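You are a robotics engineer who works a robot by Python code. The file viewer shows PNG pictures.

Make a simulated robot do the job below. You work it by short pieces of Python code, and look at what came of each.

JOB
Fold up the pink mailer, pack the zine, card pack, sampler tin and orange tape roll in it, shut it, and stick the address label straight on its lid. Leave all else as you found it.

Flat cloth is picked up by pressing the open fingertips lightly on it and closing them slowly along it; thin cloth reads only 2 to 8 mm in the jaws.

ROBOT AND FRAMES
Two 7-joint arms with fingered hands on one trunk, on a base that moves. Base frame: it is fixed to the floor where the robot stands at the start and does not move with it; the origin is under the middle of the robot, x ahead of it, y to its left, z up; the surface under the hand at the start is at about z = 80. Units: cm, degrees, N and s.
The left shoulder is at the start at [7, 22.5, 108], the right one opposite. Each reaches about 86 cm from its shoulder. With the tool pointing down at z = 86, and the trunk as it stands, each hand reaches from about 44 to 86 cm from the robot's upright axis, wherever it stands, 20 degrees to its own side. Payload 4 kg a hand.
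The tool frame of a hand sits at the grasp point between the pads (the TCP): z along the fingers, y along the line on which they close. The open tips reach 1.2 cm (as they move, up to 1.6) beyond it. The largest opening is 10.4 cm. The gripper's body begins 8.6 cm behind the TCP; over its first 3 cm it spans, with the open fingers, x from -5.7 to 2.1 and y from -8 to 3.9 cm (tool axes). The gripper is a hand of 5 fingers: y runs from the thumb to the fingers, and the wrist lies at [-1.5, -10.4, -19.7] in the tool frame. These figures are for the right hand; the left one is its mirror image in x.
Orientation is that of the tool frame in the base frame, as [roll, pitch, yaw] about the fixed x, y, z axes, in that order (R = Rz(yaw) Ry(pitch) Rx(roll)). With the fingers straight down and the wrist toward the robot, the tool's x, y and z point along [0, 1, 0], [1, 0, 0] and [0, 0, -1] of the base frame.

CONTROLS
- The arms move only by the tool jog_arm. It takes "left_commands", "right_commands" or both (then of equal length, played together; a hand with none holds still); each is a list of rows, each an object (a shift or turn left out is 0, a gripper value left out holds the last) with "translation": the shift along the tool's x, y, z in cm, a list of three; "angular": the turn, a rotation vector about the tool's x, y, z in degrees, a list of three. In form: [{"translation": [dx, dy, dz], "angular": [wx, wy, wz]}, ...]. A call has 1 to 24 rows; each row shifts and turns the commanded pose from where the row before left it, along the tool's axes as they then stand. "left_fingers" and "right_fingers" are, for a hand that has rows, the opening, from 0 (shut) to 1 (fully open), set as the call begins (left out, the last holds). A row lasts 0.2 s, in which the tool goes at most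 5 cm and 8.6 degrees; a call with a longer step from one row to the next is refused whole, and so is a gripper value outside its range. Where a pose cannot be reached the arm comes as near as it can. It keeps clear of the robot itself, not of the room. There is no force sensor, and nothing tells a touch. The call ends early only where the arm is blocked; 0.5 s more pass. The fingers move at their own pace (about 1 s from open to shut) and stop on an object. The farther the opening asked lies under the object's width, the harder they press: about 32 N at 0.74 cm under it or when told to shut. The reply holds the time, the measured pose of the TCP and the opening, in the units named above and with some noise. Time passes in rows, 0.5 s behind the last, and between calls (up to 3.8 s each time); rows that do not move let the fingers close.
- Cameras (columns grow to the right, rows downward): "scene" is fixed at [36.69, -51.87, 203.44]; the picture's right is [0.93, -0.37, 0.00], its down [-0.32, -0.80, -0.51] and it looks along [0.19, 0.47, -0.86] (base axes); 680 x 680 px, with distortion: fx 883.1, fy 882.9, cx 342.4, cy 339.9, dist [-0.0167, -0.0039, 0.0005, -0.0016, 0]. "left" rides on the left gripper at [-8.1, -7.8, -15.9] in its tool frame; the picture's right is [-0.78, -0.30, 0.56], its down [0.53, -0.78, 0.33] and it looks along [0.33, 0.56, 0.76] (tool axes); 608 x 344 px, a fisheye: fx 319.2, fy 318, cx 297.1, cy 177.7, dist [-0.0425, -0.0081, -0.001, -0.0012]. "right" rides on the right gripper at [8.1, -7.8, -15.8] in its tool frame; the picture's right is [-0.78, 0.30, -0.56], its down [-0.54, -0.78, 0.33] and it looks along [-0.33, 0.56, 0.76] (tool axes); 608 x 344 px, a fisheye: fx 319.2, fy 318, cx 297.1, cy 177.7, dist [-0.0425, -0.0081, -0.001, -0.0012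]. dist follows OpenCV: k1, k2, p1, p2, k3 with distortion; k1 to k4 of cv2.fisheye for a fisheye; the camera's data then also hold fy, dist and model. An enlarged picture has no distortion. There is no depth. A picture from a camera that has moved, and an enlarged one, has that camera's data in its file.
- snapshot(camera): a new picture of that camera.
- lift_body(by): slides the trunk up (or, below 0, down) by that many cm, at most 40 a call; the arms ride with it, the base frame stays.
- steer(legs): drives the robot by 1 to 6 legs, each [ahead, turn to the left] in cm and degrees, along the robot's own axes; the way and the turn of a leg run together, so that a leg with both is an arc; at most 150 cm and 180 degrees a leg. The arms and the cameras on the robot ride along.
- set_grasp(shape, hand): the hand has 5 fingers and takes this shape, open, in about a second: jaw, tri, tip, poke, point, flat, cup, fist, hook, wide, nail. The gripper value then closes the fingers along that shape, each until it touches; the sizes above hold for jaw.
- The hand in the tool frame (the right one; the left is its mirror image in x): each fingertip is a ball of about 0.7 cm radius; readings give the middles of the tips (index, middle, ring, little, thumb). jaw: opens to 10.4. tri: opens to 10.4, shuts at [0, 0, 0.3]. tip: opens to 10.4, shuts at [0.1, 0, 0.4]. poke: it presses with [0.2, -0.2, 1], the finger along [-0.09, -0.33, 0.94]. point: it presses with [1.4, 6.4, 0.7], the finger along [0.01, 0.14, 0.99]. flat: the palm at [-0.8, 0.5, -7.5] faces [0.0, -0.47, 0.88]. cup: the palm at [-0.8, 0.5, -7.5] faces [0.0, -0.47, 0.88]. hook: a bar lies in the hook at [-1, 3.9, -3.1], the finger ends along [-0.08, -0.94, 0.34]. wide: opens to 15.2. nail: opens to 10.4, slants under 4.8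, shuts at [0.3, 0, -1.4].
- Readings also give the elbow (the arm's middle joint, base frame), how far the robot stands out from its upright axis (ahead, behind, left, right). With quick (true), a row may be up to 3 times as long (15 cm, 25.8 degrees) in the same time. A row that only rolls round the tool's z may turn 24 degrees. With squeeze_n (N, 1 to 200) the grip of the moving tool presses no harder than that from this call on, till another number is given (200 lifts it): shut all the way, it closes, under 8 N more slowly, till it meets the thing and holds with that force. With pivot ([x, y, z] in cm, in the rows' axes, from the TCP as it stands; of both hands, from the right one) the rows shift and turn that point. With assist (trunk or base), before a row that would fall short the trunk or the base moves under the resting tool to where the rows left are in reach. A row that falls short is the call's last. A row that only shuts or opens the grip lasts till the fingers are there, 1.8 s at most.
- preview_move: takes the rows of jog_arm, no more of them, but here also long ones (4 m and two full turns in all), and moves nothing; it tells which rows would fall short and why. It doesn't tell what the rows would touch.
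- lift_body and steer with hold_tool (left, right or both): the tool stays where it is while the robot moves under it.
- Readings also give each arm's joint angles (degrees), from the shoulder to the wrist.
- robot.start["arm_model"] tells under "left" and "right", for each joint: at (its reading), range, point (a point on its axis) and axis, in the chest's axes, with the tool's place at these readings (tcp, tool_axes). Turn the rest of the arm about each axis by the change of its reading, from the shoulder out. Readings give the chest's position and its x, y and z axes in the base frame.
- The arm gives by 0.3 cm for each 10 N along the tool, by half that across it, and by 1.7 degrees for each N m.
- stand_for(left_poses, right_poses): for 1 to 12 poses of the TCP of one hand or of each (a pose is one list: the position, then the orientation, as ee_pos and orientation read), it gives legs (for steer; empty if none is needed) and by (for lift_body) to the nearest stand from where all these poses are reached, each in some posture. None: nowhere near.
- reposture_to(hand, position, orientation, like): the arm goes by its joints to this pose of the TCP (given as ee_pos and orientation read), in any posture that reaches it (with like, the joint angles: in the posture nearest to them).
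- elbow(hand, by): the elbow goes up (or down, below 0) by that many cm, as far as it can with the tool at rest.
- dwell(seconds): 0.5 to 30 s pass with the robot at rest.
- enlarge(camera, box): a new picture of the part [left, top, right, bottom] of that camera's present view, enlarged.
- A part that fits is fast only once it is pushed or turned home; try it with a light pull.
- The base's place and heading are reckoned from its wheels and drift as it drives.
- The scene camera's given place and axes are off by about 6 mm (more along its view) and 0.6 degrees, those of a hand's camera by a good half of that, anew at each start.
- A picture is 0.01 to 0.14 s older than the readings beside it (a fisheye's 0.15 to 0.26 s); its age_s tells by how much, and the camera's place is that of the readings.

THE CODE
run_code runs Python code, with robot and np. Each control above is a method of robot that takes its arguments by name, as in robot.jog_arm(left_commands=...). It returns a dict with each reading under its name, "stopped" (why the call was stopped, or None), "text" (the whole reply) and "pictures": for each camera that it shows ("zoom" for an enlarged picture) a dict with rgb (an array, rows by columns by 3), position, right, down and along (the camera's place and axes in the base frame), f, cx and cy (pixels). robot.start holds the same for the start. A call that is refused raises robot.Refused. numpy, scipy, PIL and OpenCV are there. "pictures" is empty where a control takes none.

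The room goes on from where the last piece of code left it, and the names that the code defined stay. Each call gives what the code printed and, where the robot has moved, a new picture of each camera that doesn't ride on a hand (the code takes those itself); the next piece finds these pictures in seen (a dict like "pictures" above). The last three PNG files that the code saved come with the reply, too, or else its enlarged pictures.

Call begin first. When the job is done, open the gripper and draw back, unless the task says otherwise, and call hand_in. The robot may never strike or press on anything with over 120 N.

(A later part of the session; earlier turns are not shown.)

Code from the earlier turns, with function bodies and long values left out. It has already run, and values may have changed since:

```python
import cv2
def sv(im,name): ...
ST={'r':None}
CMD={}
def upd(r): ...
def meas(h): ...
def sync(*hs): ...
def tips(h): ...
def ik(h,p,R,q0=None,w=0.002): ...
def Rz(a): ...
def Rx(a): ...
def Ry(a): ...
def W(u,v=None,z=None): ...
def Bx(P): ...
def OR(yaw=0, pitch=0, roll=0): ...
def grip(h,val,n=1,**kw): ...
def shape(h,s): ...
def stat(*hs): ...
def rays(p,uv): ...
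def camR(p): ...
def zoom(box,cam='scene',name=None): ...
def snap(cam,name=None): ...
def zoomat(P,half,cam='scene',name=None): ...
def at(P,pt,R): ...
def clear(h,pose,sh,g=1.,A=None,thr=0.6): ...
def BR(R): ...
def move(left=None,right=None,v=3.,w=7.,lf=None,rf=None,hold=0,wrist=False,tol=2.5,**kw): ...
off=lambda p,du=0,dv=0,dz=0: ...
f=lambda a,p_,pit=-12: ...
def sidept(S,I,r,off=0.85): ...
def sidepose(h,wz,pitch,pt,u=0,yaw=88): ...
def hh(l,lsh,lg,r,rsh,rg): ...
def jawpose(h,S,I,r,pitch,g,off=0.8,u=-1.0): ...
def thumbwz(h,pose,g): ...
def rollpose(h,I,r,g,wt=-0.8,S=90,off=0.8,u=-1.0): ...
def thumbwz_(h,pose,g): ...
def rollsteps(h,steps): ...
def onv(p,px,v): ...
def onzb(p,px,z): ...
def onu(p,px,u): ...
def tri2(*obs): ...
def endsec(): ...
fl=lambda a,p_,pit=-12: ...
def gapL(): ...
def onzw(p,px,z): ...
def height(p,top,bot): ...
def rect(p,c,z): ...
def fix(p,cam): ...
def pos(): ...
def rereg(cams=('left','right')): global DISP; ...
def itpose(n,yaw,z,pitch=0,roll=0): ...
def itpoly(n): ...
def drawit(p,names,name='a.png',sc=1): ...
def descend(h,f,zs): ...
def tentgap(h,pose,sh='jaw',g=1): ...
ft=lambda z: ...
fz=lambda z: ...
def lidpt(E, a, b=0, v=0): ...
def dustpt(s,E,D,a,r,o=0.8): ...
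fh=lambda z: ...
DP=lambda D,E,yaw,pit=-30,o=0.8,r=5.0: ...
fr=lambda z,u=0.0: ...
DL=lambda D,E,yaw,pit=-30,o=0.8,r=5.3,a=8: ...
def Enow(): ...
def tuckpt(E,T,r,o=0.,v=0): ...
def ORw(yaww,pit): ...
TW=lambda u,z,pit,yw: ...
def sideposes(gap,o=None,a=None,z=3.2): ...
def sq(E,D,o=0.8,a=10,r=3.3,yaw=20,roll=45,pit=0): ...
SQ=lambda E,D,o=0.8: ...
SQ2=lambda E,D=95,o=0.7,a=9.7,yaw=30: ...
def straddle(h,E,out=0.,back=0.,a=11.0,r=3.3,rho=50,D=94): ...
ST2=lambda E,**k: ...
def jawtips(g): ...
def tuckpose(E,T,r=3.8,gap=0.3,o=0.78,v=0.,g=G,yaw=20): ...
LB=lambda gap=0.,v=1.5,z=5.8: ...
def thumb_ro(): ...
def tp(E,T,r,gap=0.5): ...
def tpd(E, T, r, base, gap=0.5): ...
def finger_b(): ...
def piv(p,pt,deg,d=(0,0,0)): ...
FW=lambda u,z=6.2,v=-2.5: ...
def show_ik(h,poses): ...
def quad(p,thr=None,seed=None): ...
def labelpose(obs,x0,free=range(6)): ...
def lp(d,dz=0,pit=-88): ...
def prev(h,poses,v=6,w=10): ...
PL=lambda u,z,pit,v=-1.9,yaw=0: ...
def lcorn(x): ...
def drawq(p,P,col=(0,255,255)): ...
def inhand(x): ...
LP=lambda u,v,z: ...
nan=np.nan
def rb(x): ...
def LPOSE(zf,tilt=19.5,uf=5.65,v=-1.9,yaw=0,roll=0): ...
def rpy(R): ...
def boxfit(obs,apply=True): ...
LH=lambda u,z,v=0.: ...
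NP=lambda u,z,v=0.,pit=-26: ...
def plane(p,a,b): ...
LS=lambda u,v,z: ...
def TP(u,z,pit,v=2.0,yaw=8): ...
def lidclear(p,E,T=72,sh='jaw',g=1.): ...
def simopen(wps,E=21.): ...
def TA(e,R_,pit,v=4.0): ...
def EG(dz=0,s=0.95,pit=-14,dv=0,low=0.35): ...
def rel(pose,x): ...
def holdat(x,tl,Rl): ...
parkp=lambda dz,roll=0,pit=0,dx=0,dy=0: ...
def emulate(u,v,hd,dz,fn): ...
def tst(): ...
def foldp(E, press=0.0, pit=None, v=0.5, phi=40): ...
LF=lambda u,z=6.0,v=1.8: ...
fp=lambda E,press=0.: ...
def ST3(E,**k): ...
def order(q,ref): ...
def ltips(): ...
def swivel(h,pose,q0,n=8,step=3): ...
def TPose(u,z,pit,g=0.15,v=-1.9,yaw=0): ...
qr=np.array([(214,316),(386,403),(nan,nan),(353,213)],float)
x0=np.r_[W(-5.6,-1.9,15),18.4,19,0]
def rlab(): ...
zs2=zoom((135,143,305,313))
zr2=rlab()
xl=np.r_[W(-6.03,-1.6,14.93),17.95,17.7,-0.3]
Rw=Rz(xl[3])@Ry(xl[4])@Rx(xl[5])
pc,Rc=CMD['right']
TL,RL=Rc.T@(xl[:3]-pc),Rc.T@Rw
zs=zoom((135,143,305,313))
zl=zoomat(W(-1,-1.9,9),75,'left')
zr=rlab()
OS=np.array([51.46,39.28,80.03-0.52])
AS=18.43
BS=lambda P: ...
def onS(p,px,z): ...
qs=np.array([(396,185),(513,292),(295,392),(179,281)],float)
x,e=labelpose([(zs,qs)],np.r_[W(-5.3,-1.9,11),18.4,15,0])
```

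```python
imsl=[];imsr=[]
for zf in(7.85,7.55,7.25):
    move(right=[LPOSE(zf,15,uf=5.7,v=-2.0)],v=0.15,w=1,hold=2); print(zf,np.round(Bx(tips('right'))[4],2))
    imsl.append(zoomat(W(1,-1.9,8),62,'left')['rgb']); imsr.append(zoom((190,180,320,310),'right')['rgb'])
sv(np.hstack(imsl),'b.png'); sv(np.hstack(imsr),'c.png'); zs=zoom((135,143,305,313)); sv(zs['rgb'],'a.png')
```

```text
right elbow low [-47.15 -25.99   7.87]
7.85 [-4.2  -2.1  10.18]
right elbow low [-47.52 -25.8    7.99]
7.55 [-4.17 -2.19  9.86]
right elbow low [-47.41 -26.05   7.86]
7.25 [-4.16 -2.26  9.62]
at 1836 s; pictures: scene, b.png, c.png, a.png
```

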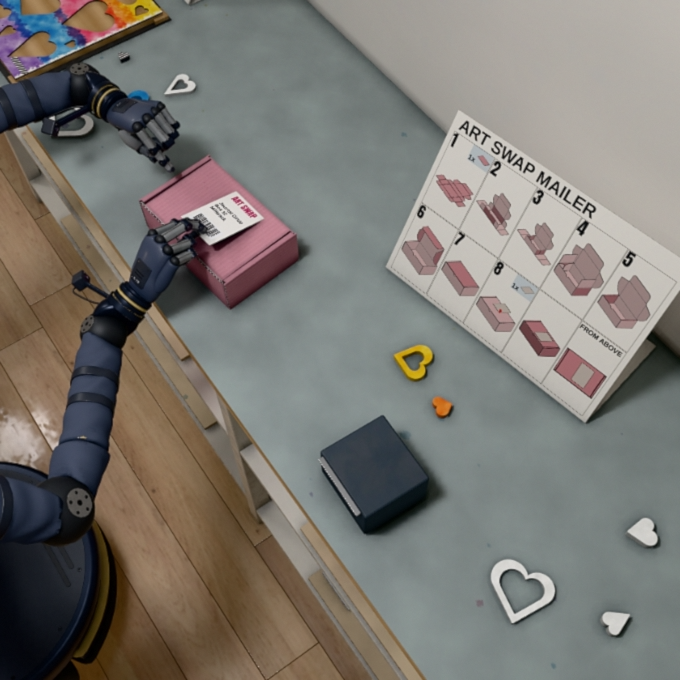

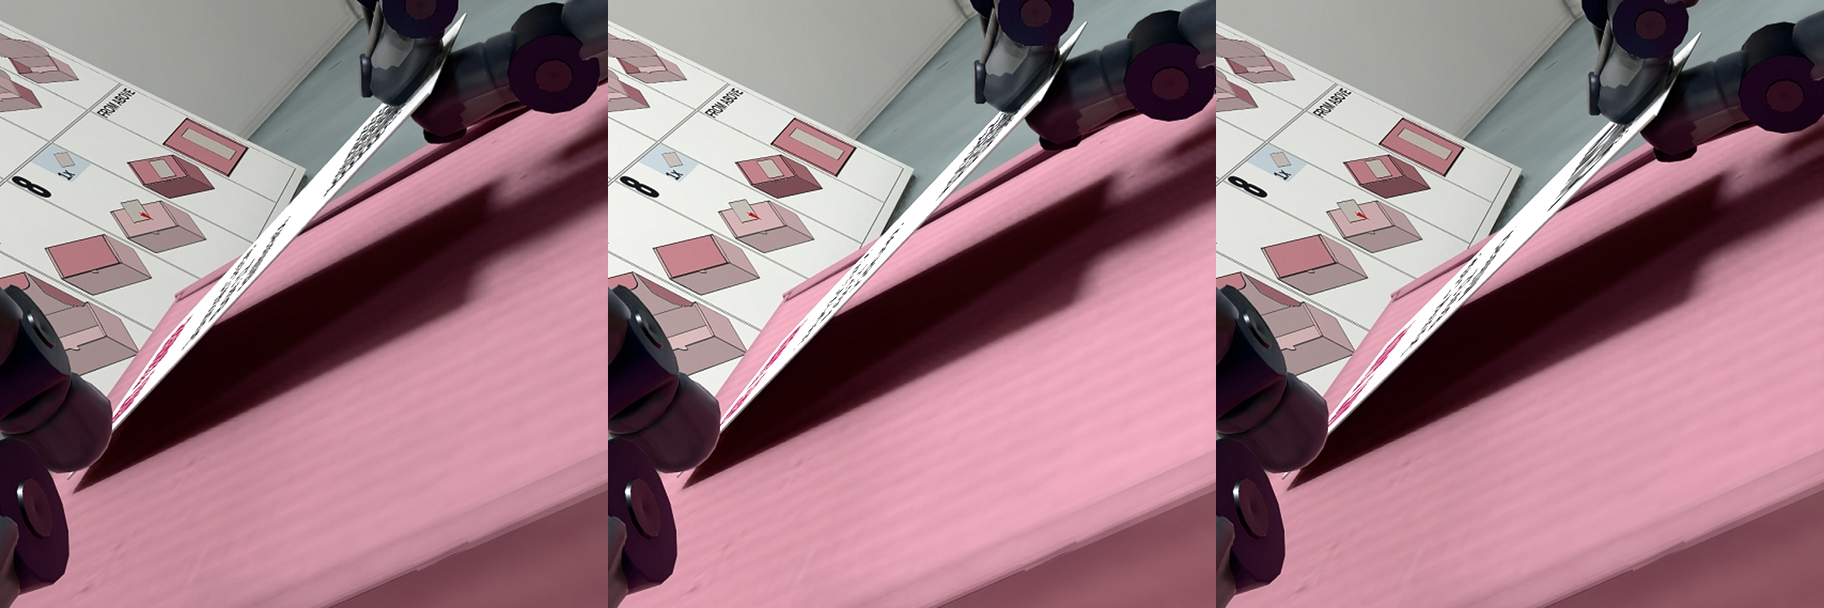

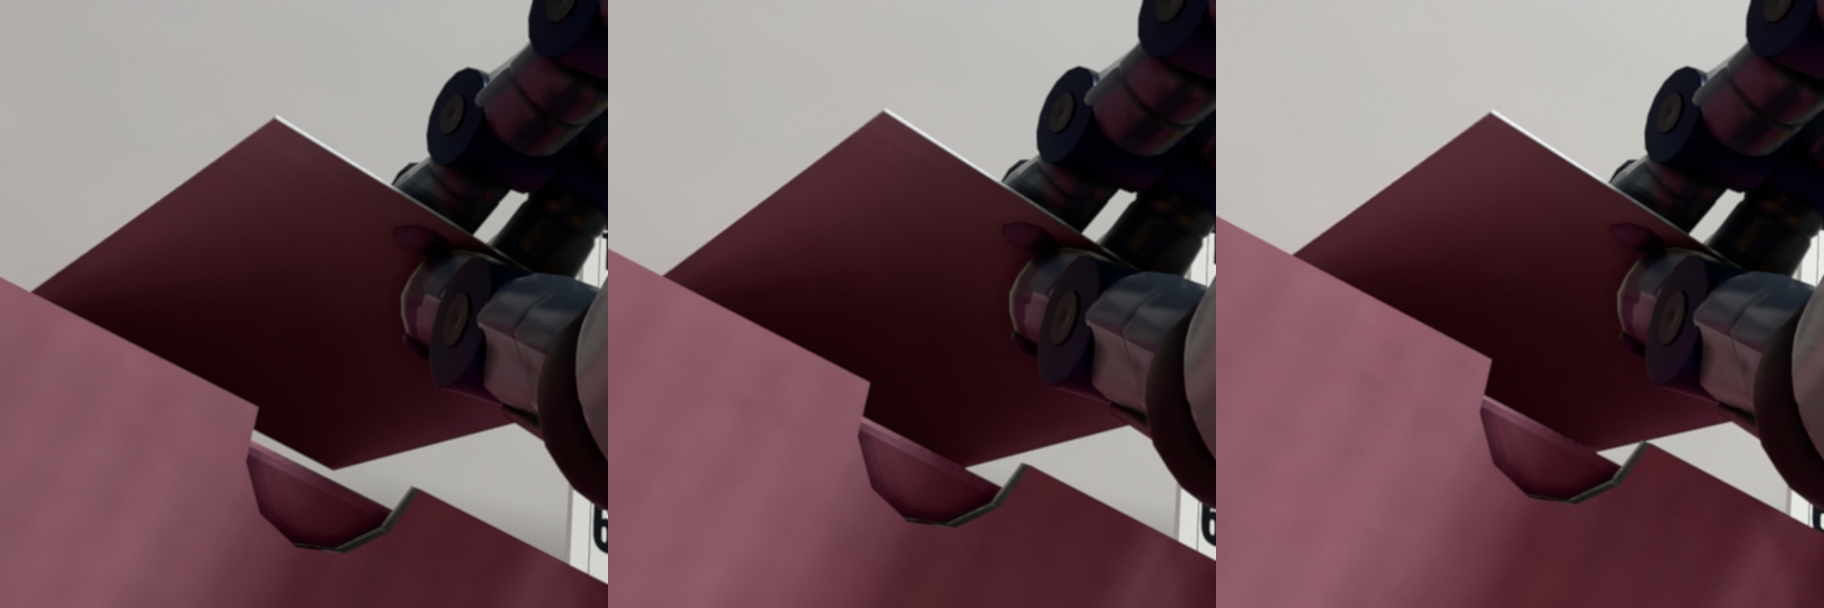

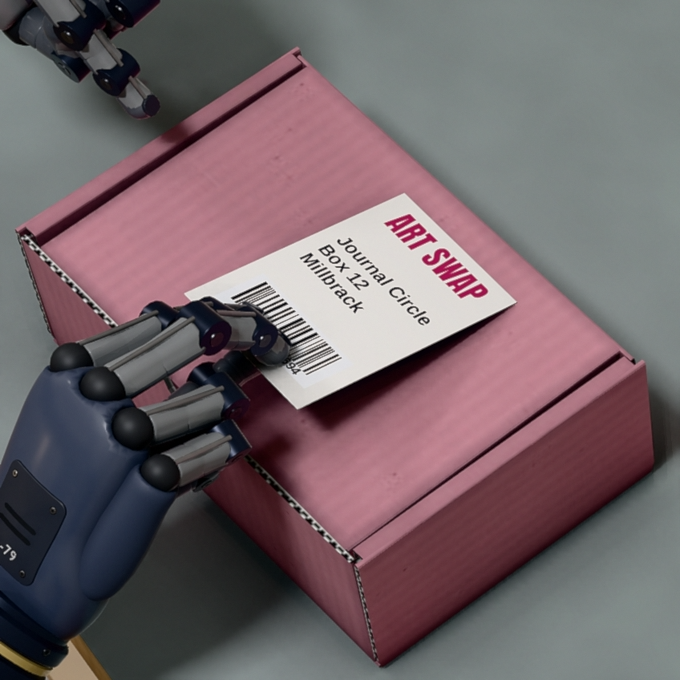

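```python
zs=zoom((170,180,275,260)); sv(zs['rgb'],'a.png'); print(zs['rgb'].shape)
z_=zoom((135,143,305,313)); qs=np.array([(406,193),(516,302),(299,409),(186,294)],float)
print([onS(z_,q,zz) for q,zz in zip(qs,(7.62,7.62,10.25,10.25))])
x,e=labelpose([(z_,qs)],np.r_[W(-5.3,-1.9,11),18.4,15,0]); print(np.round(x,2),round(e,2))
```

```text
(680, 680, 3)
[array([5.92, 2.02, 7.62]), array([ 5.62, -5.72,  7.62]), array([-5.46, -5.72, 10.25]), array([-5.28,  2.07, 10.25])]
[46.98 36.08 89.47 17.92 12.82  2.11] 0.03
at 1836 s; pictures: a.png
```

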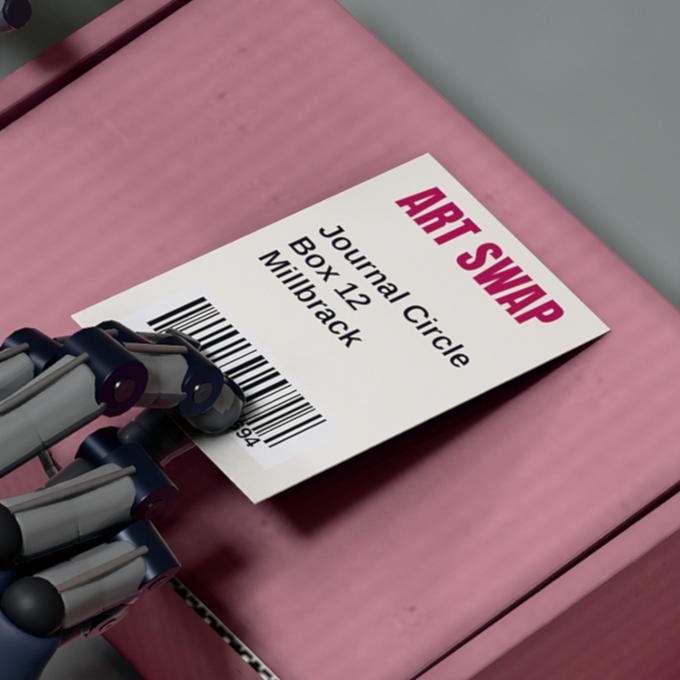

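```python
def ftips(): return np.round(Bx(tips('right'))[[0,1,4]],2).tolist()
ZS=(170,180,275,260)
def views(name='a.png'):
    zs=zoom(ZS); zl=zoomat(W(-3,-1.9,9),55,'left'); sv(np.hstack([zs['rgb'],np.pad(zl['rgb'],((0,72),(0,0),(0,0)))]),name); return zs,zl
print(grip('right',0.0,3,squeeze_n=1.5),ftips())
views('b.png')
p0=CMD['right']
move(right=[off(p0,0,0,0.25)],v=0.12,rf=0.07,hold=3); print(ST['r']['right_width'],ftips())
zs,zl=views('a.png')
```

```text
0.0 [[-3.84, -1.45, 10.81], [-3.92, -3.27, 10.8], [-4.26, -2.36, 9.6]]
right elbow low [-47.22 -25.95   8.03]
0.57 [[-3.81, -1.23, 11.45], [-3.74, -3.04, 11.42], [-4.26, -2.16, 9.38]]
at 1839 s; pictures: scene, b.png, a.png
```

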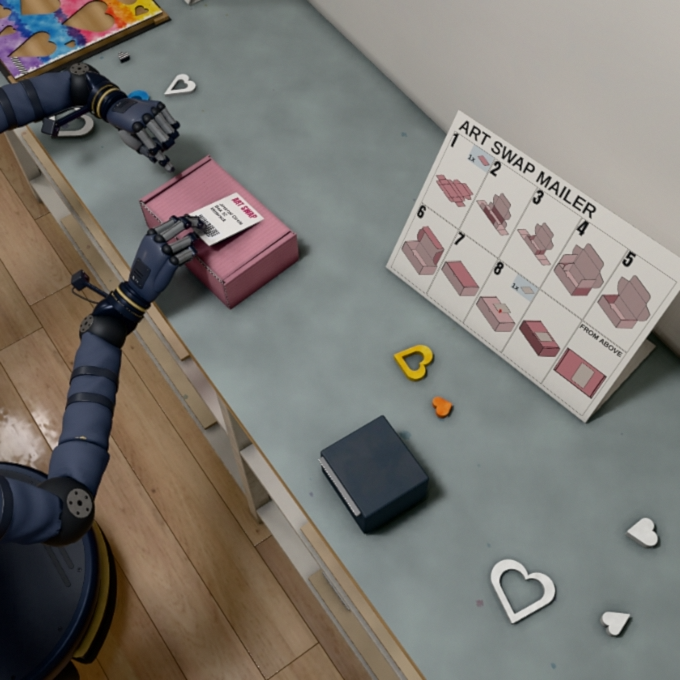

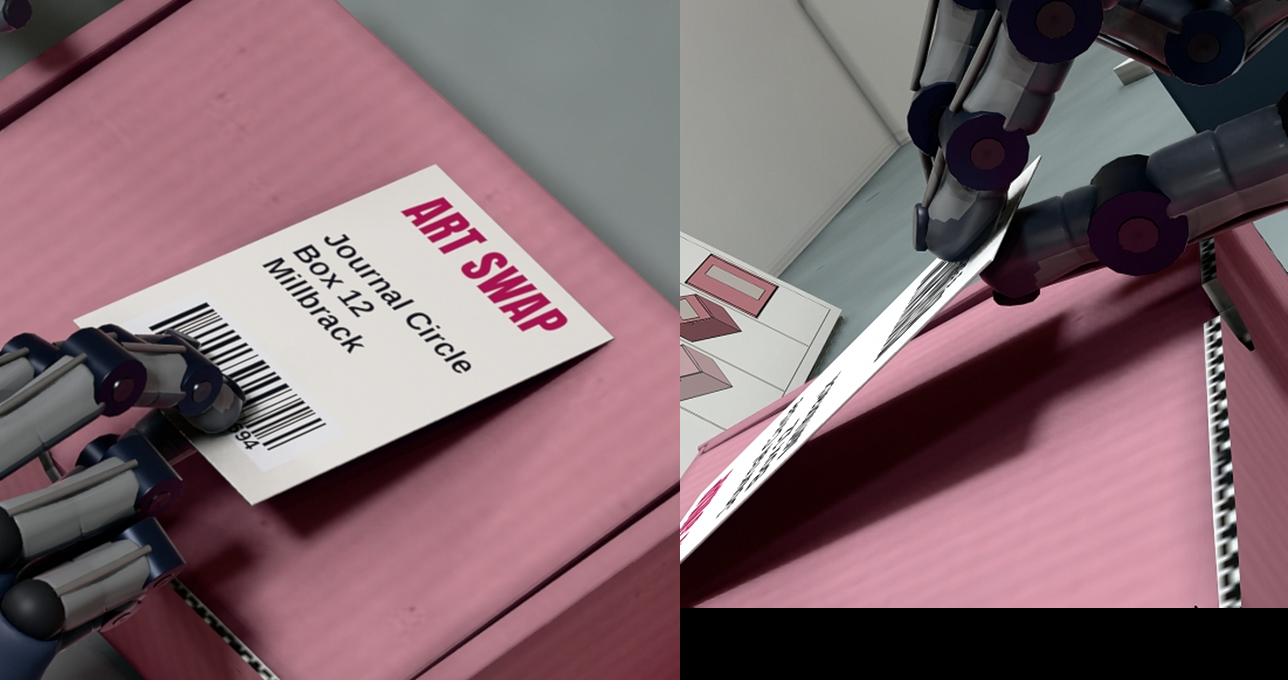

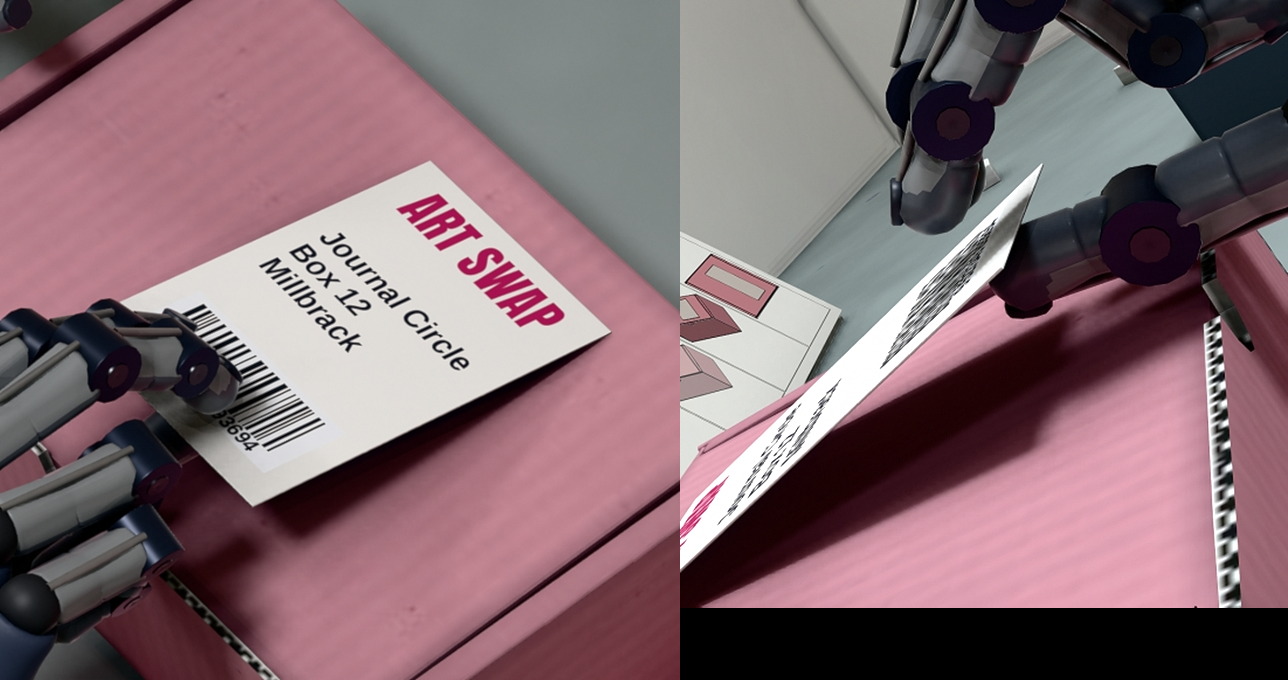

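```python
def thumbpt(): return np.array(ST['r']['right_fingertips'])[4]
def labfit(zs,q,verbose=True):
    x,e=labelpose([(zs,np.array(q,float))],np.r_[W(-5.3,-1.9,9),18.4,8,0]); return x
print([onS(zs,q,7.62) for q in ((431,161),(611,333))],onS(zs,(252,506),10.1))
print('IP',onv(zl,(470,243),-1.3),'IPbot',onv(zl,(470,286),-1.3),'rim',onv(zl,(532,322),1.15),'near-left',onv(zl,(324,268),1.9),'near-right',onv(zl,(362,164),-5.7))
p1=piv(CMD['right'],thumbpt(),14,(-0.2,0,-0.35))
print(clear('right',p1,'tri',0.07,thr=0.8))
move(right=[p1],v=0.15,w=1.5,hold=2); print(ftips())
zs,zl=views('a.png')
```

```text
[array([5.75, 1.8 , 7.62]), array([ 5.59, -5.84,  7.62])] [-5.56 -5.6  10.1 ]
IP [-6.5  -1.3   8.41] IPbot [-6.08 -1.3   7.74] rim [-6.94  1.15  7.34] near-left [-4.89  1.9   9.95] near-right [-5.   -5.7   9.96]
{'F:thb': 0.2, 'L:thb': 0.5, 'T:thb': 0.5}
right elbow low [-47.67 -26.61   8.1 ]
[[-3.6, -1.3, 11.06], [-3.53, -3.12, 11.01], [-4.53, -2.23, 9.16]]
at 1842 s; pictures: scene, a.png
```

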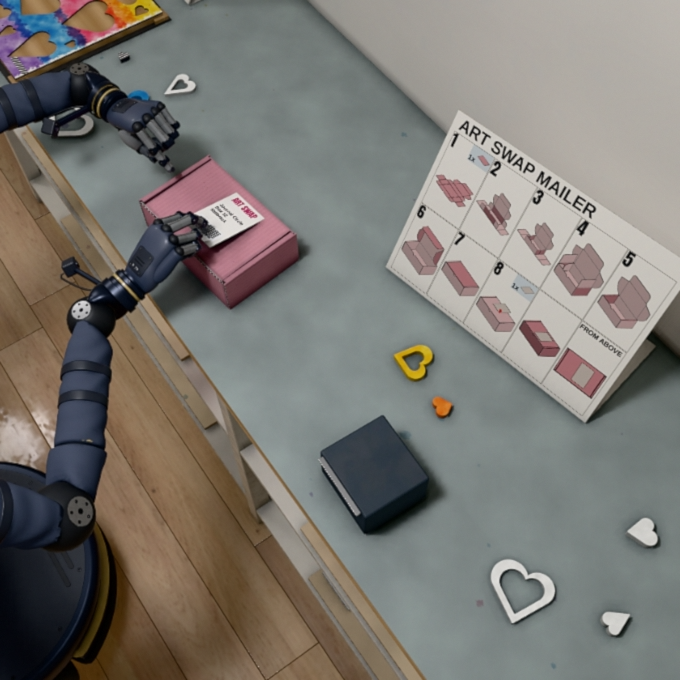

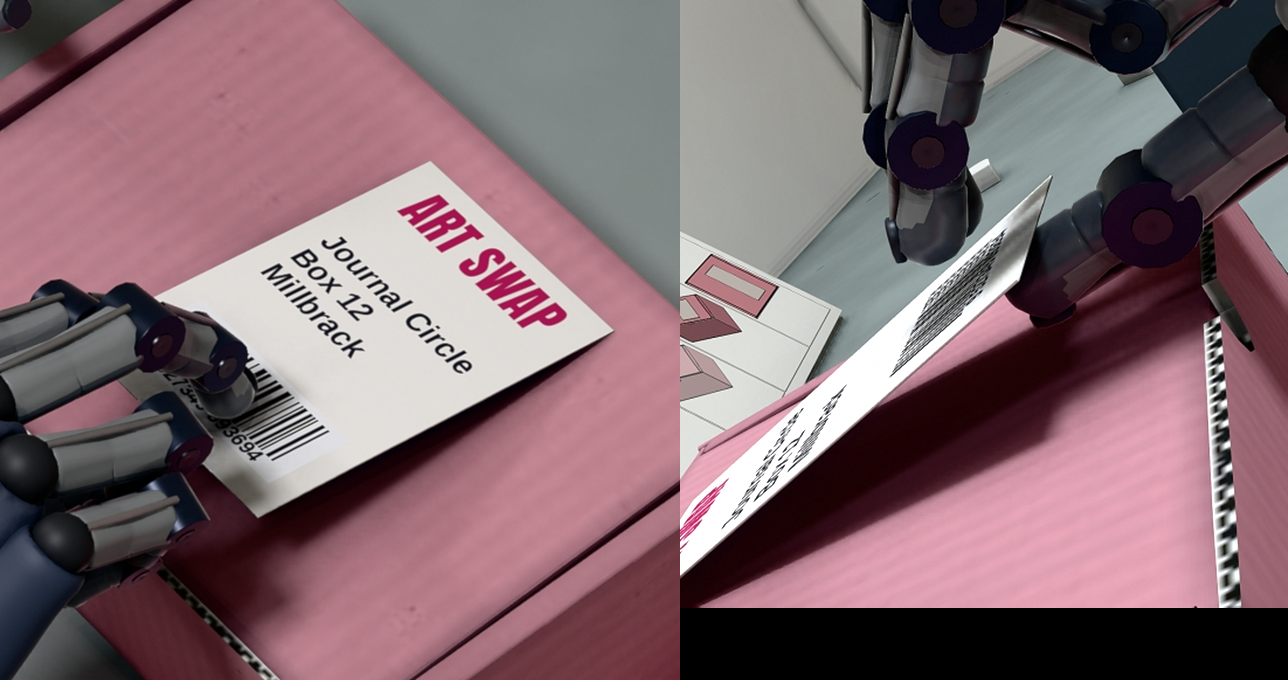

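```python
p0=CMD['right']; yv=p0[1][:,1]
move(right=[(p0[0]+yv*0.3,p0[1])],v=0.3,rf=0.15,hold=3); print(ST['r']['right_width'],ftips())
p1=piv(CMD['right'],thumbpt(),14,(-0.15,0,-0.4))
print(clear('right',p1,'tri',0.15,thr=0.8))
move(right=[p1],v=0.15,w=1.5,hold=2); print(ftips(),ST['r']['right_joint angles'])
zs,zl=views('a.png')
```

```text
right elbow low [-47.47 -26.77   8.01]
1.31 [[-3.23, -1.49, 11.68], [-3.18, -3.15, 11.54], [-4.66, -2.36, 8.91]]
{'F:thb': 0.4, 'L:thb': 0.6, 'L:thbT': 0.6, 'T:thb': 0.8}
right elbow low [-45.99 -26.99   9.62]
[[-2.74, -1.35, 10.89], [-2.72, -3.0, 10.75], [-4.79, -2.23, 8.55]] [39.7, 14.5, -58.6, 92.7, 143.4, 52.6, -105.9]
at 1845 s; pictures: scene, a.png
```

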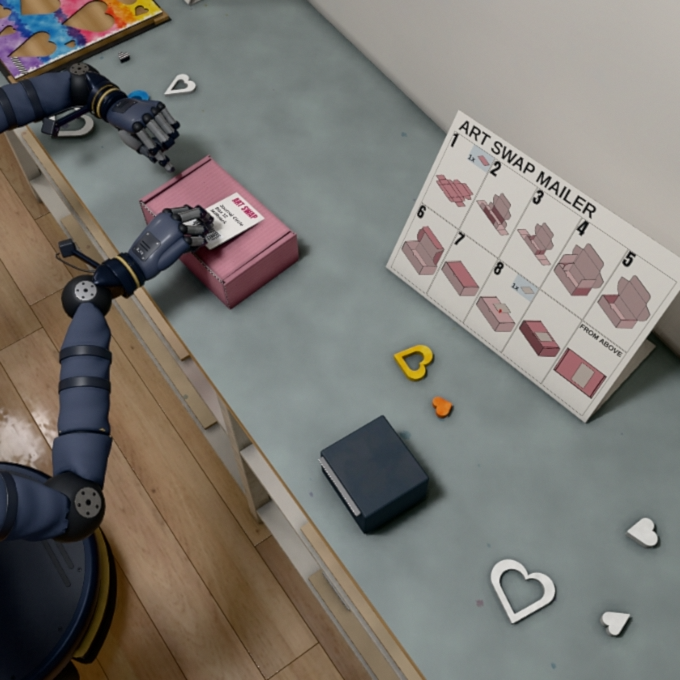

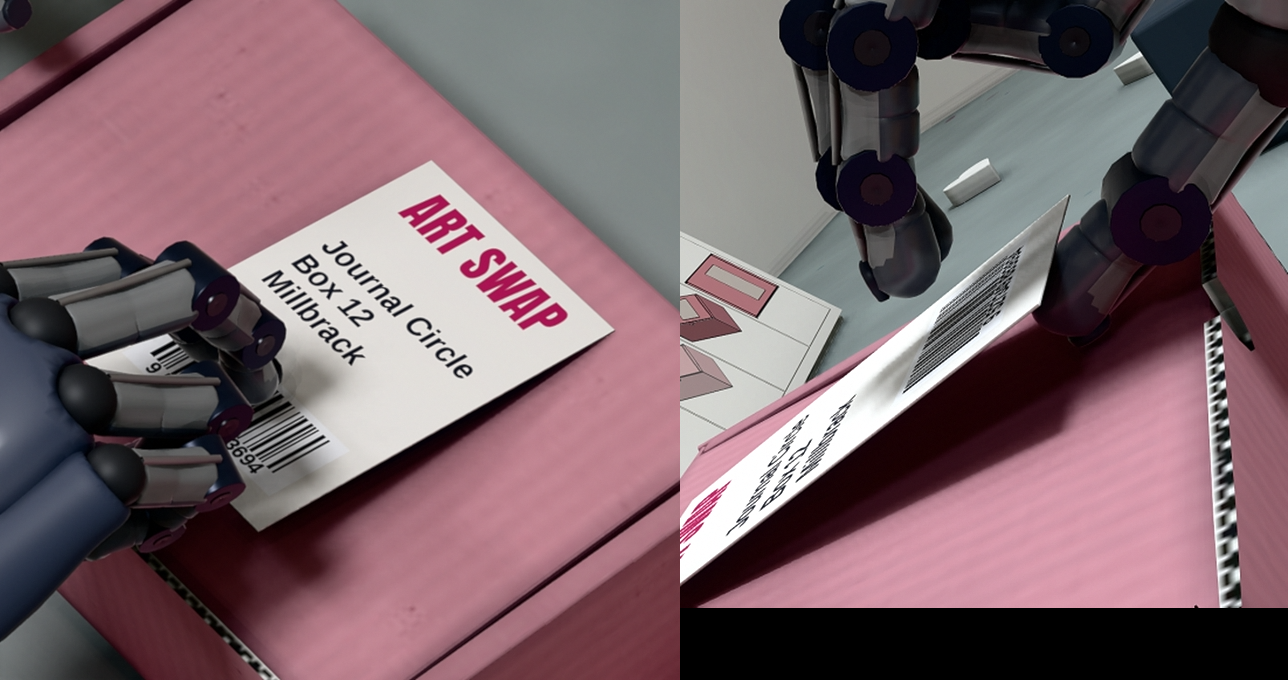

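```python
print([onS(zs,q,7.62) for q in ((432,160),(615,332))])
p1=piv(CMD['right'],thumbpt(),7,(-0.45,0,-0.05))
move(right=[p1],v=0.12,w=1.5,hold=2); print(ftips(),ST['r']['right_joint angles'])
zs,zl=views('a.png')
```

```text
[array([5.79, 1.81, 7.62]), array([ 5.69, -5.88,  7.62])]
right elbow low [-44.89 -27.23  10.64]
[[-2.82, -1.47, 10.57], [-2.82, -3.12, 10.44], [-5.14, -2.36, 8.5]] [42.5, 14.6, -58.5, 94.0, 155.1, 57.0, -113.4]
at 1847 s; pictures: scene, a.png
```

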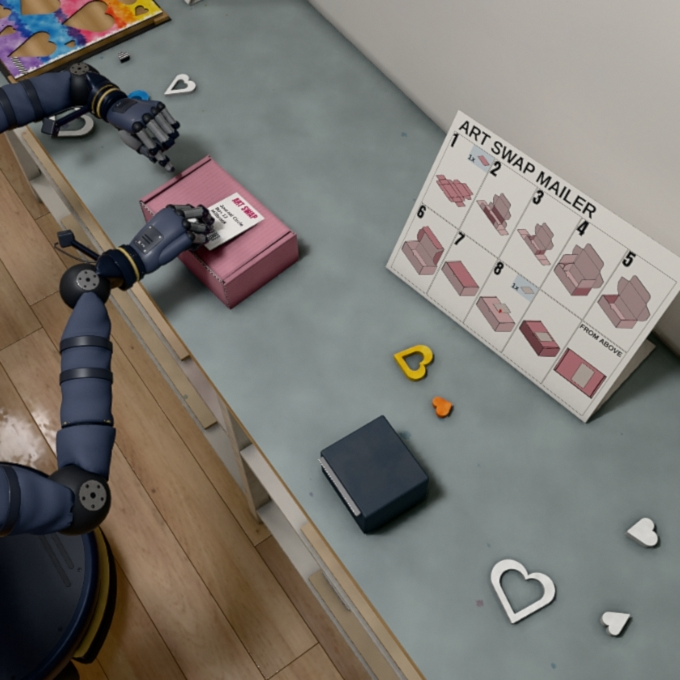

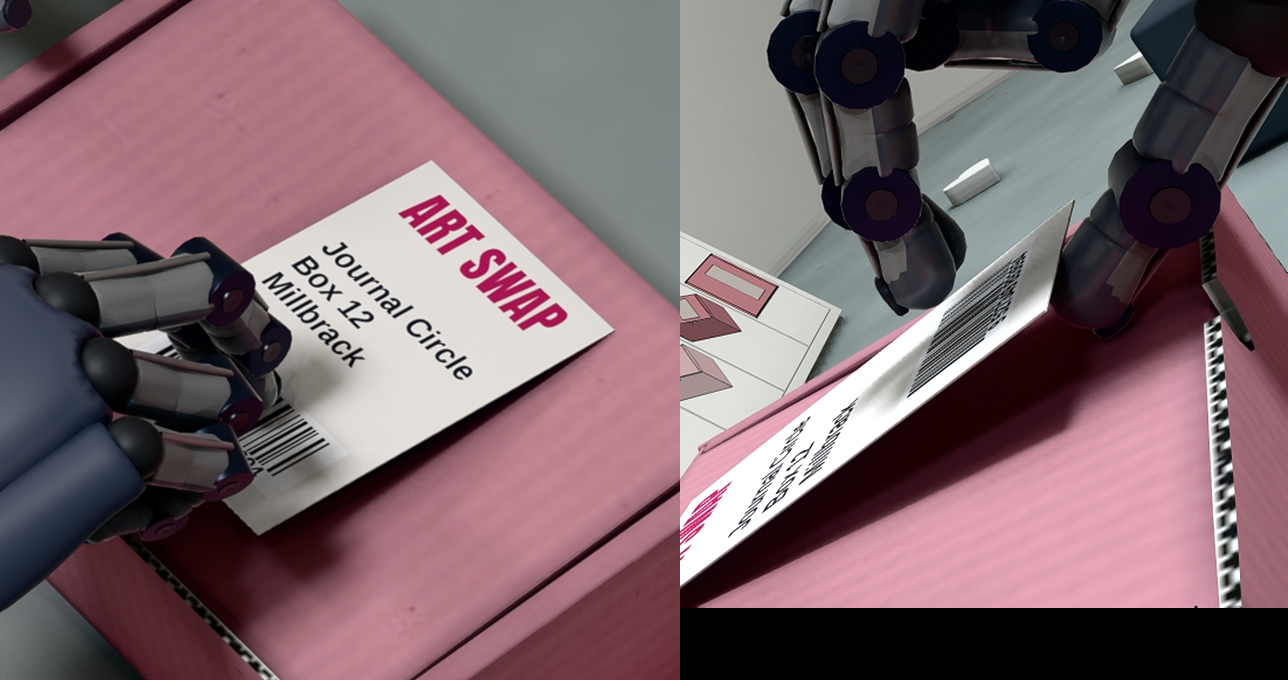

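```python
ims=[]
for k in range(3):
    move(right=[off(CMD['right'],-0.22,0,-0.1 if k==0 else 0)],v=0.05,hold=2); print(ftips()[2])
    ims.append(zoomat(W(-5,-1.9,8.5),32,'left')['rgb'])
sv(np.hstack(ims),'b.png'); zs,zl=views('a.png')
```

```text
right elbow low [-44.92 -27.39  10.3 ]
[-5.46, -2.31, 8.33]
right elbow low [-45.02 -27.61  10.31]
[-5.54, -2.28, 8.31]
right elbow low [-45.16 -27.61  10.51]
[-5.89, -2.26, 8.42]
at 1851 s; pictures: scene, b.png, a.png
```

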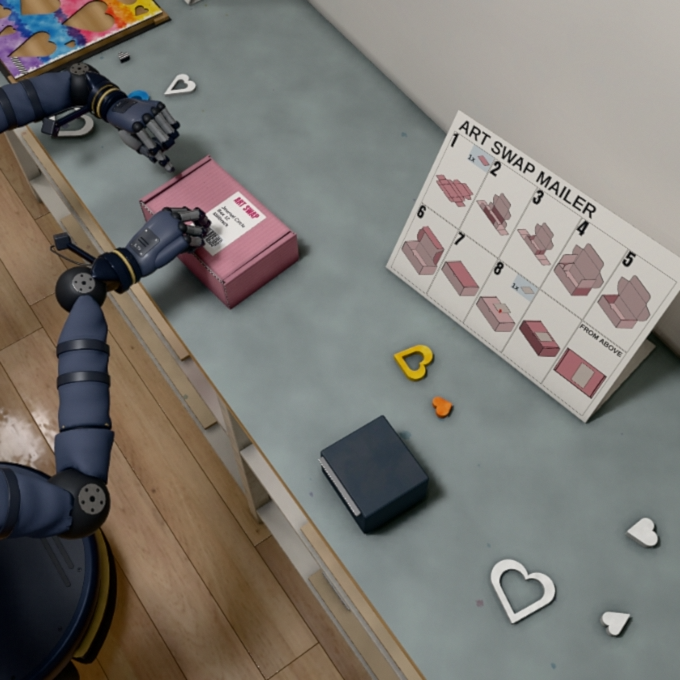

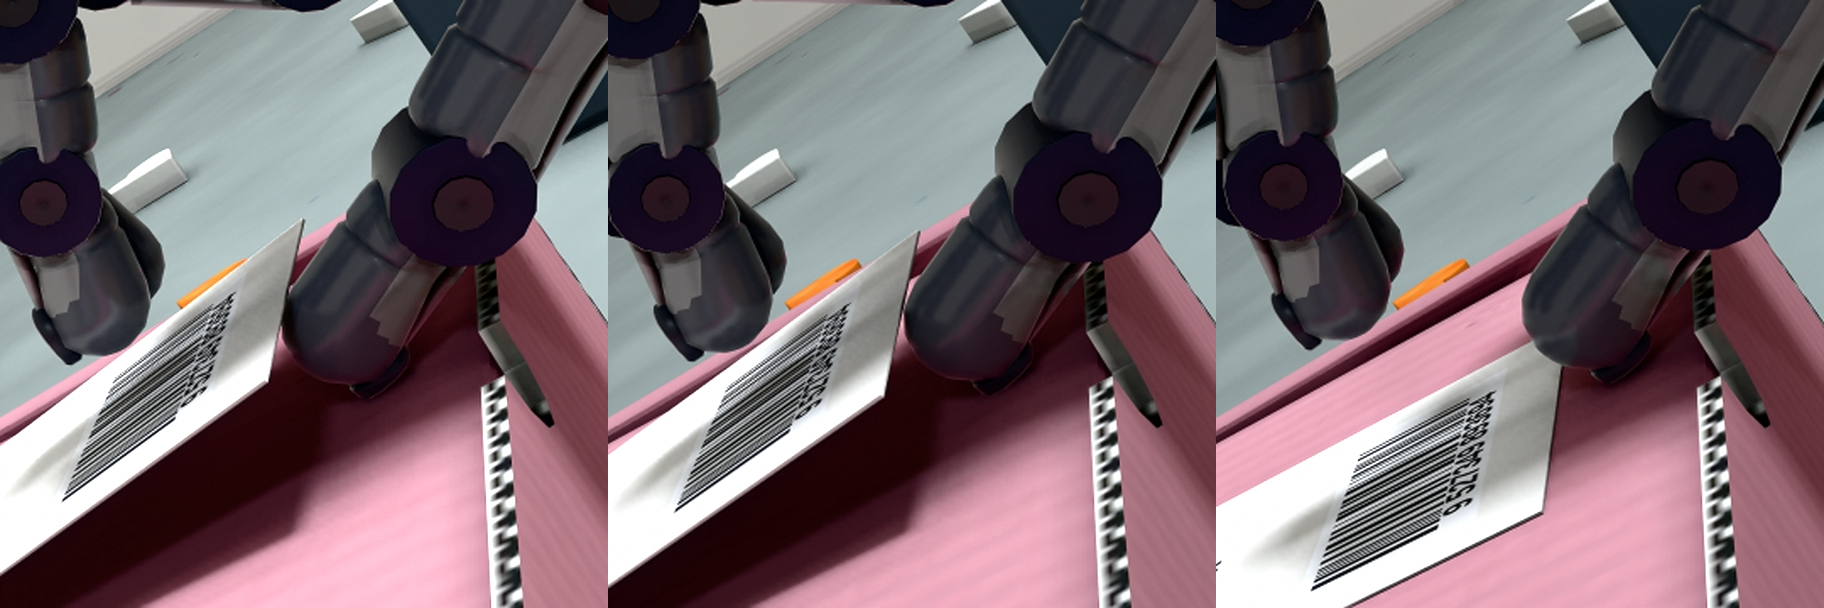

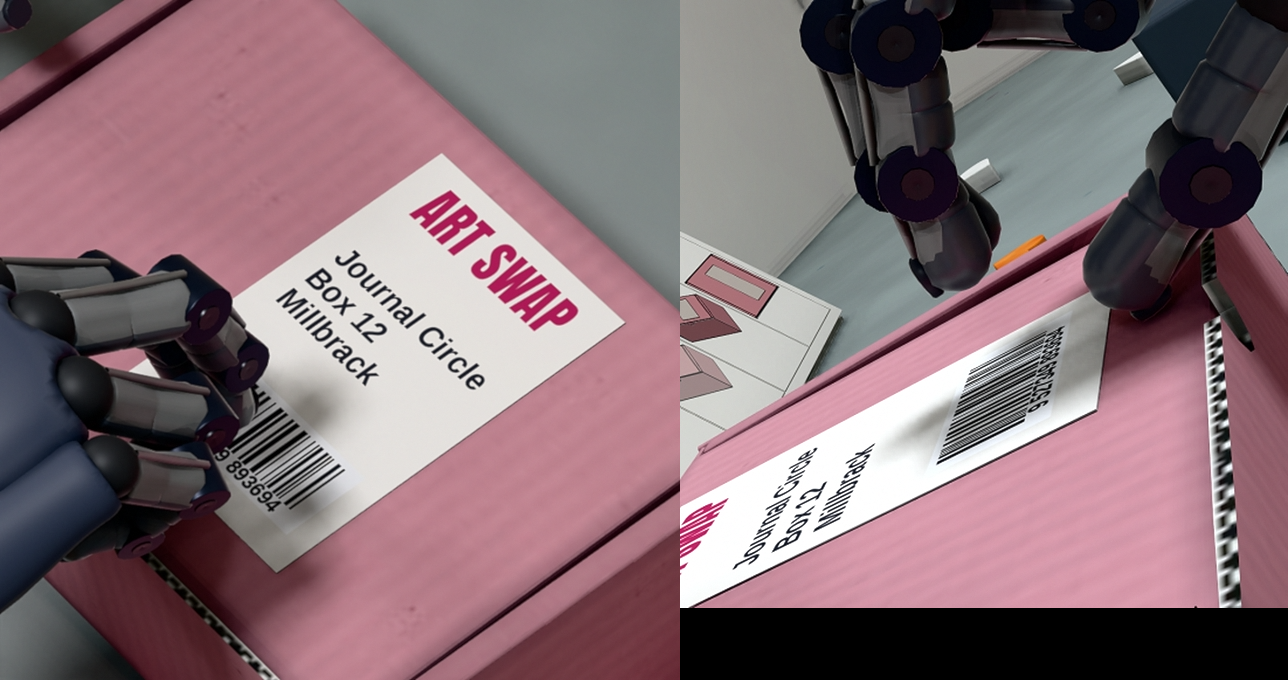

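```python
p0=CMD['right']
move(right=[off(p0,-0.1,0,1.5)],v=0.3); move(right=[off(p0,-6,-3,7)],v=1.2,hold=1)
zs=zoom((135,143,305,313)); sv(zs['rgb'],'a.png')
qs=order(quad(zs,175,(370,320)),[(412,193),(525,300),(311,450),(200,335)]); print(np.round(qs,1))
C=np.array([onS(zs,q,zz) for q,zz in zip(qs,(7.6,7.6,7.28,7.28))]); print(C.tolist(),'centre',C.mean(0))
print('side headings',np.degrees(np.arctan2(*(C[0]-C[3])[[1,0]])),np.degrees(np.arctan2(*(C[1]-C[2])[[1,0]])),'end headings',-np.degrees(np.arctan2(*(C[0]-C[1])[[0,1]])),-np.degrees(np.arctan2(*(C[3]-C[2])[[0,1]])))
zr=snap('right'); sv(cv2.resize(zr['rgb'],None,fx=2,fy=2),'b.png')
```

```text
right elbow low [-45.1  -27.6   10.81]
right elbow low [-46.3  -31.62  11.51]
[[412.4 193.2]
 [524.9 297. ]
 [311.4 450.3]
 [198.  342.3]]
[[6.13, 1.84, 7.6], [6.08, -5.76, 7.6], [-5.33, -5.71, 7.28], [-5.39, 1.9, 7.28]] centre [ 0.37 -1.93  7.44]
side headings -0.29841281999488173 -0.2510754284282593 end headings -0.3769404795971319 0.45173134555721856
at 1855 s; pictures: scene, a.png, b.png
```

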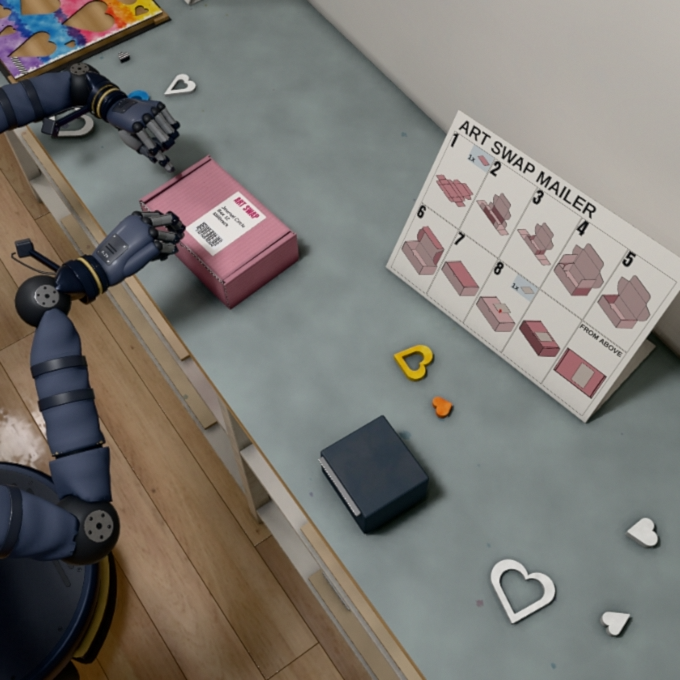

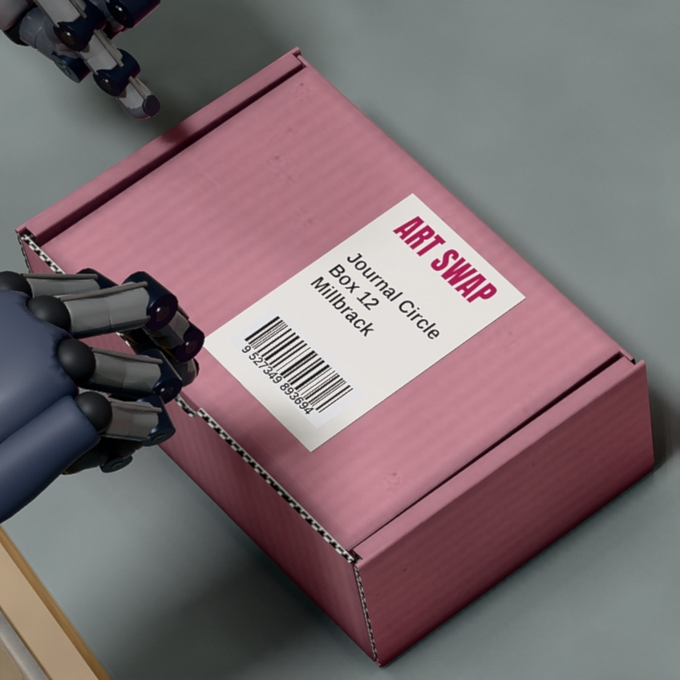

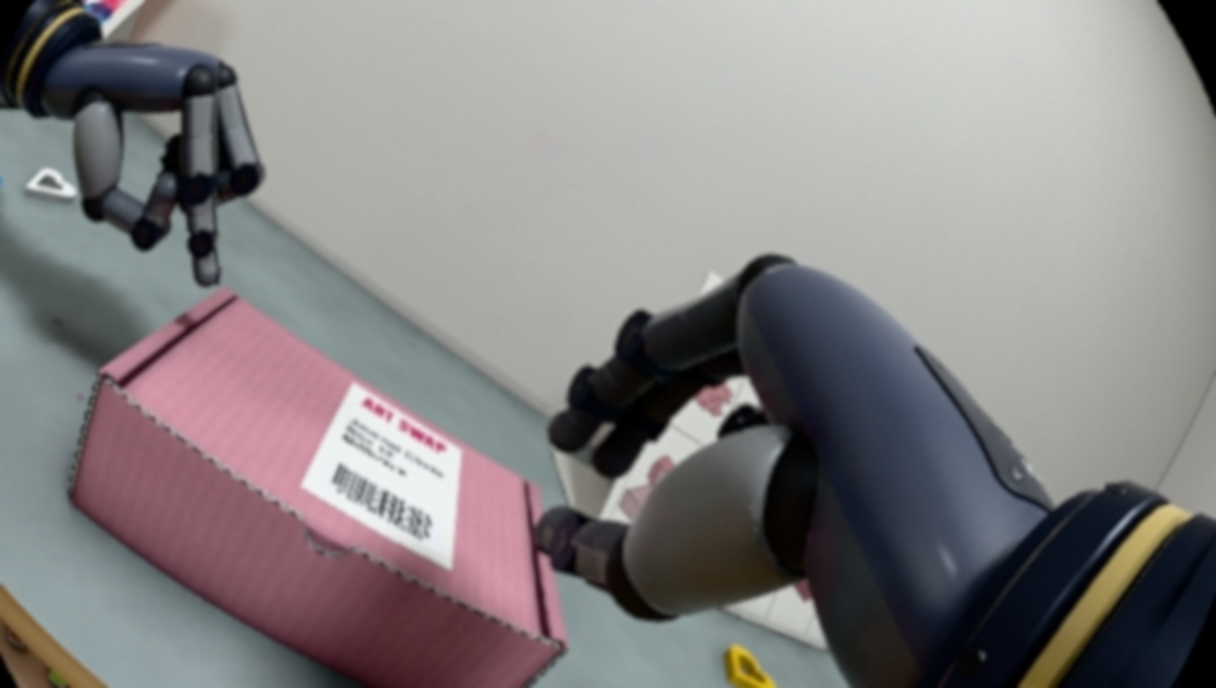

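```python
grip('right',0.3,2,squeeze_n=200); shape('right','poke'); upd(robot.dwell(seconds=0.8)); sync('right'); stat('right')
PR_=np.array(ST['r']['right_fingertips'])[0]; print(PR_)
RP=lambda u,v,z,pit=-46,yaw=0:at((u,v,z),PR_,OR(yaw,pit))
for u,v in((0.4,-1.9),(4.9,0.7),(4.9,-4.5),(-4.2,0.7),(-4.2,-4.5)):
    p=RP(u,v,8.2); print(u,v,clear('right',p,'poke',0,thr=1.0),np.round(ik('right',*p)[0]),hh(CMD['left'],'poke',0,p,'poke',0))
move(right=[RP(-3,-1.9,13),RP(0.4,-1.9,9.6)],v=1.2,hold=2); print(ftips()[0])
zl0=zoomat(W(-1.5,-1.9,7.8),48,'left'); zs0=zoom(ZS); sv(np.hstack([zs0['rgb'],np.pad(zl0['rgb'],((0,72),(0,0),(0,0)))]),'a.png')
```

```text
right poke w 0.01 tcp [-10.92  -5.29  16.57] y [0.72 0.   0.69] z [ 0.69  0.01 -0.72] q [42.4, 22.9, -55.7, 116.0, 163.5, 70.4, -120.9] elb [-46. -32.  12.]
   idx [-10.65  -5.11  16.35] mid [-14.36  -6.29  19.75] thb [-14.01  -4.68  19.23]
[0.18 0.04 0.34]
0.4 -1.9 {'L:idx': 0.9, 'L:idxT': 0.1, 'L:thb': 1.0} [  45.   11.  -59.   82.  150.   49. -108.] 10.3
4.9 0.7 {'L:idx': 0.8, 'L:idxT': -0.1, 'L:thb': 0.8} [  51.    3.  -59.   66.  148.   44. -104.] 7.0
4.9 -4.5 {'L:idx': 0.8, 'L:idxT': -0.1, 'L:thb': 0.8} [  49.    9.  -56.   71.  151.   41. -107.] 11.9
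-4.2 0.7 {'F:thb': 0.7, 'L:idxT': 0.2} [  42.   11.  -61.   91.  148.   57. -109.] 9.2
-4.2 -4.5 {'F:thb': 0.7, 'L:idxT': 0.2} [  40.   18.  -58.   95.  151.   54. -110.] 14.0
right elbow low [-42.9  -25.24  11.56]
[0.41, -1.78, 9.51]
at 1862 s; pictures: scene, a.png
```

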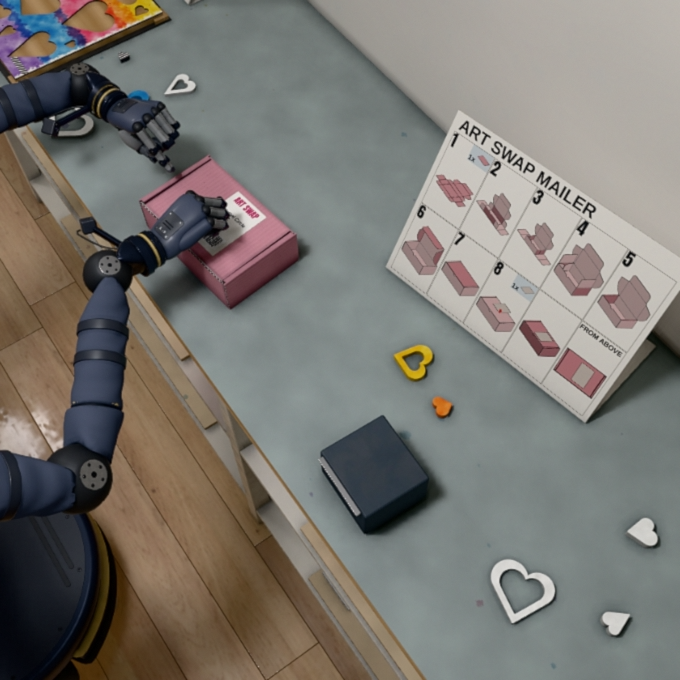

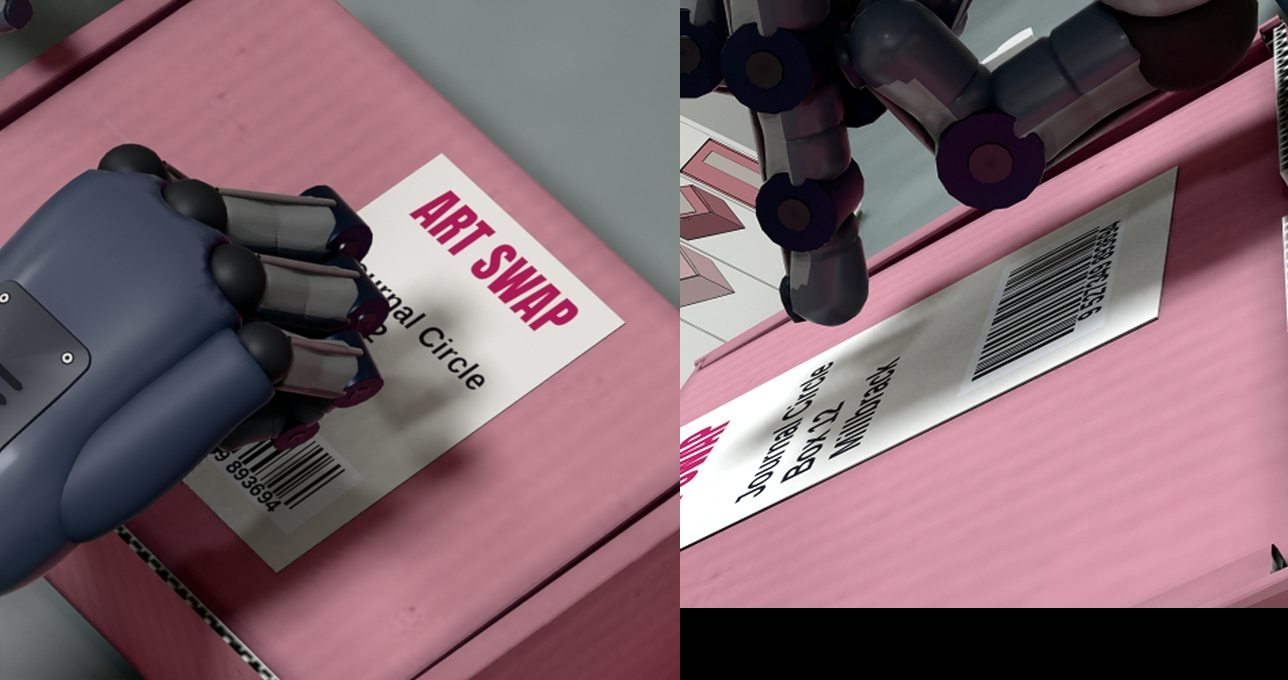

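```python
move(right=[RP(0.4,-1.9,8.8)],v=0.2,hold=1); print(ftips()[0])
ims=[]
for z_ in(8.6,8.5,8.4,8.3):
    move(right=[RP(0.4,-1.9,z_)],v=0.05,hold=2); print(z_,ftips()[0],np.round(Bx(meas('right')[0])-Bx(CMD['right'][0]),2))
    ims.append(zoomat(W(0,-1,7.8),26,'left')['rgb'])
sv(np.vstack([np.hstack(ims[:2]),np.hstack(ims[2:])]),'a.png')
```

```text
right elbow low [-43.33 -25.55  11.66]
[0.44, -1.95, 8.74]
right elbow low [-43.37 -25.46  11.3 ]
8.6 [0.36, -1.86, 8.77] [-0.04  0.03  0.17]
right elbow low [-43.34 -25.28  11.15]
8.5 [0.39, -1.75, 8.52] [-0.    0.15  0.02]
right elbow low [-43.58 -25.3   11.24]
8.4 [0.34, -1.85, 8.4] [-0.06  0.05  0.  ]
right elbow low [-43.58 -25.3   11.24]
8.3 [0.34, -1.86, 8.41] [-0.06  0.04  0.11]
at 1867 s; pictures: scene, a.png
```

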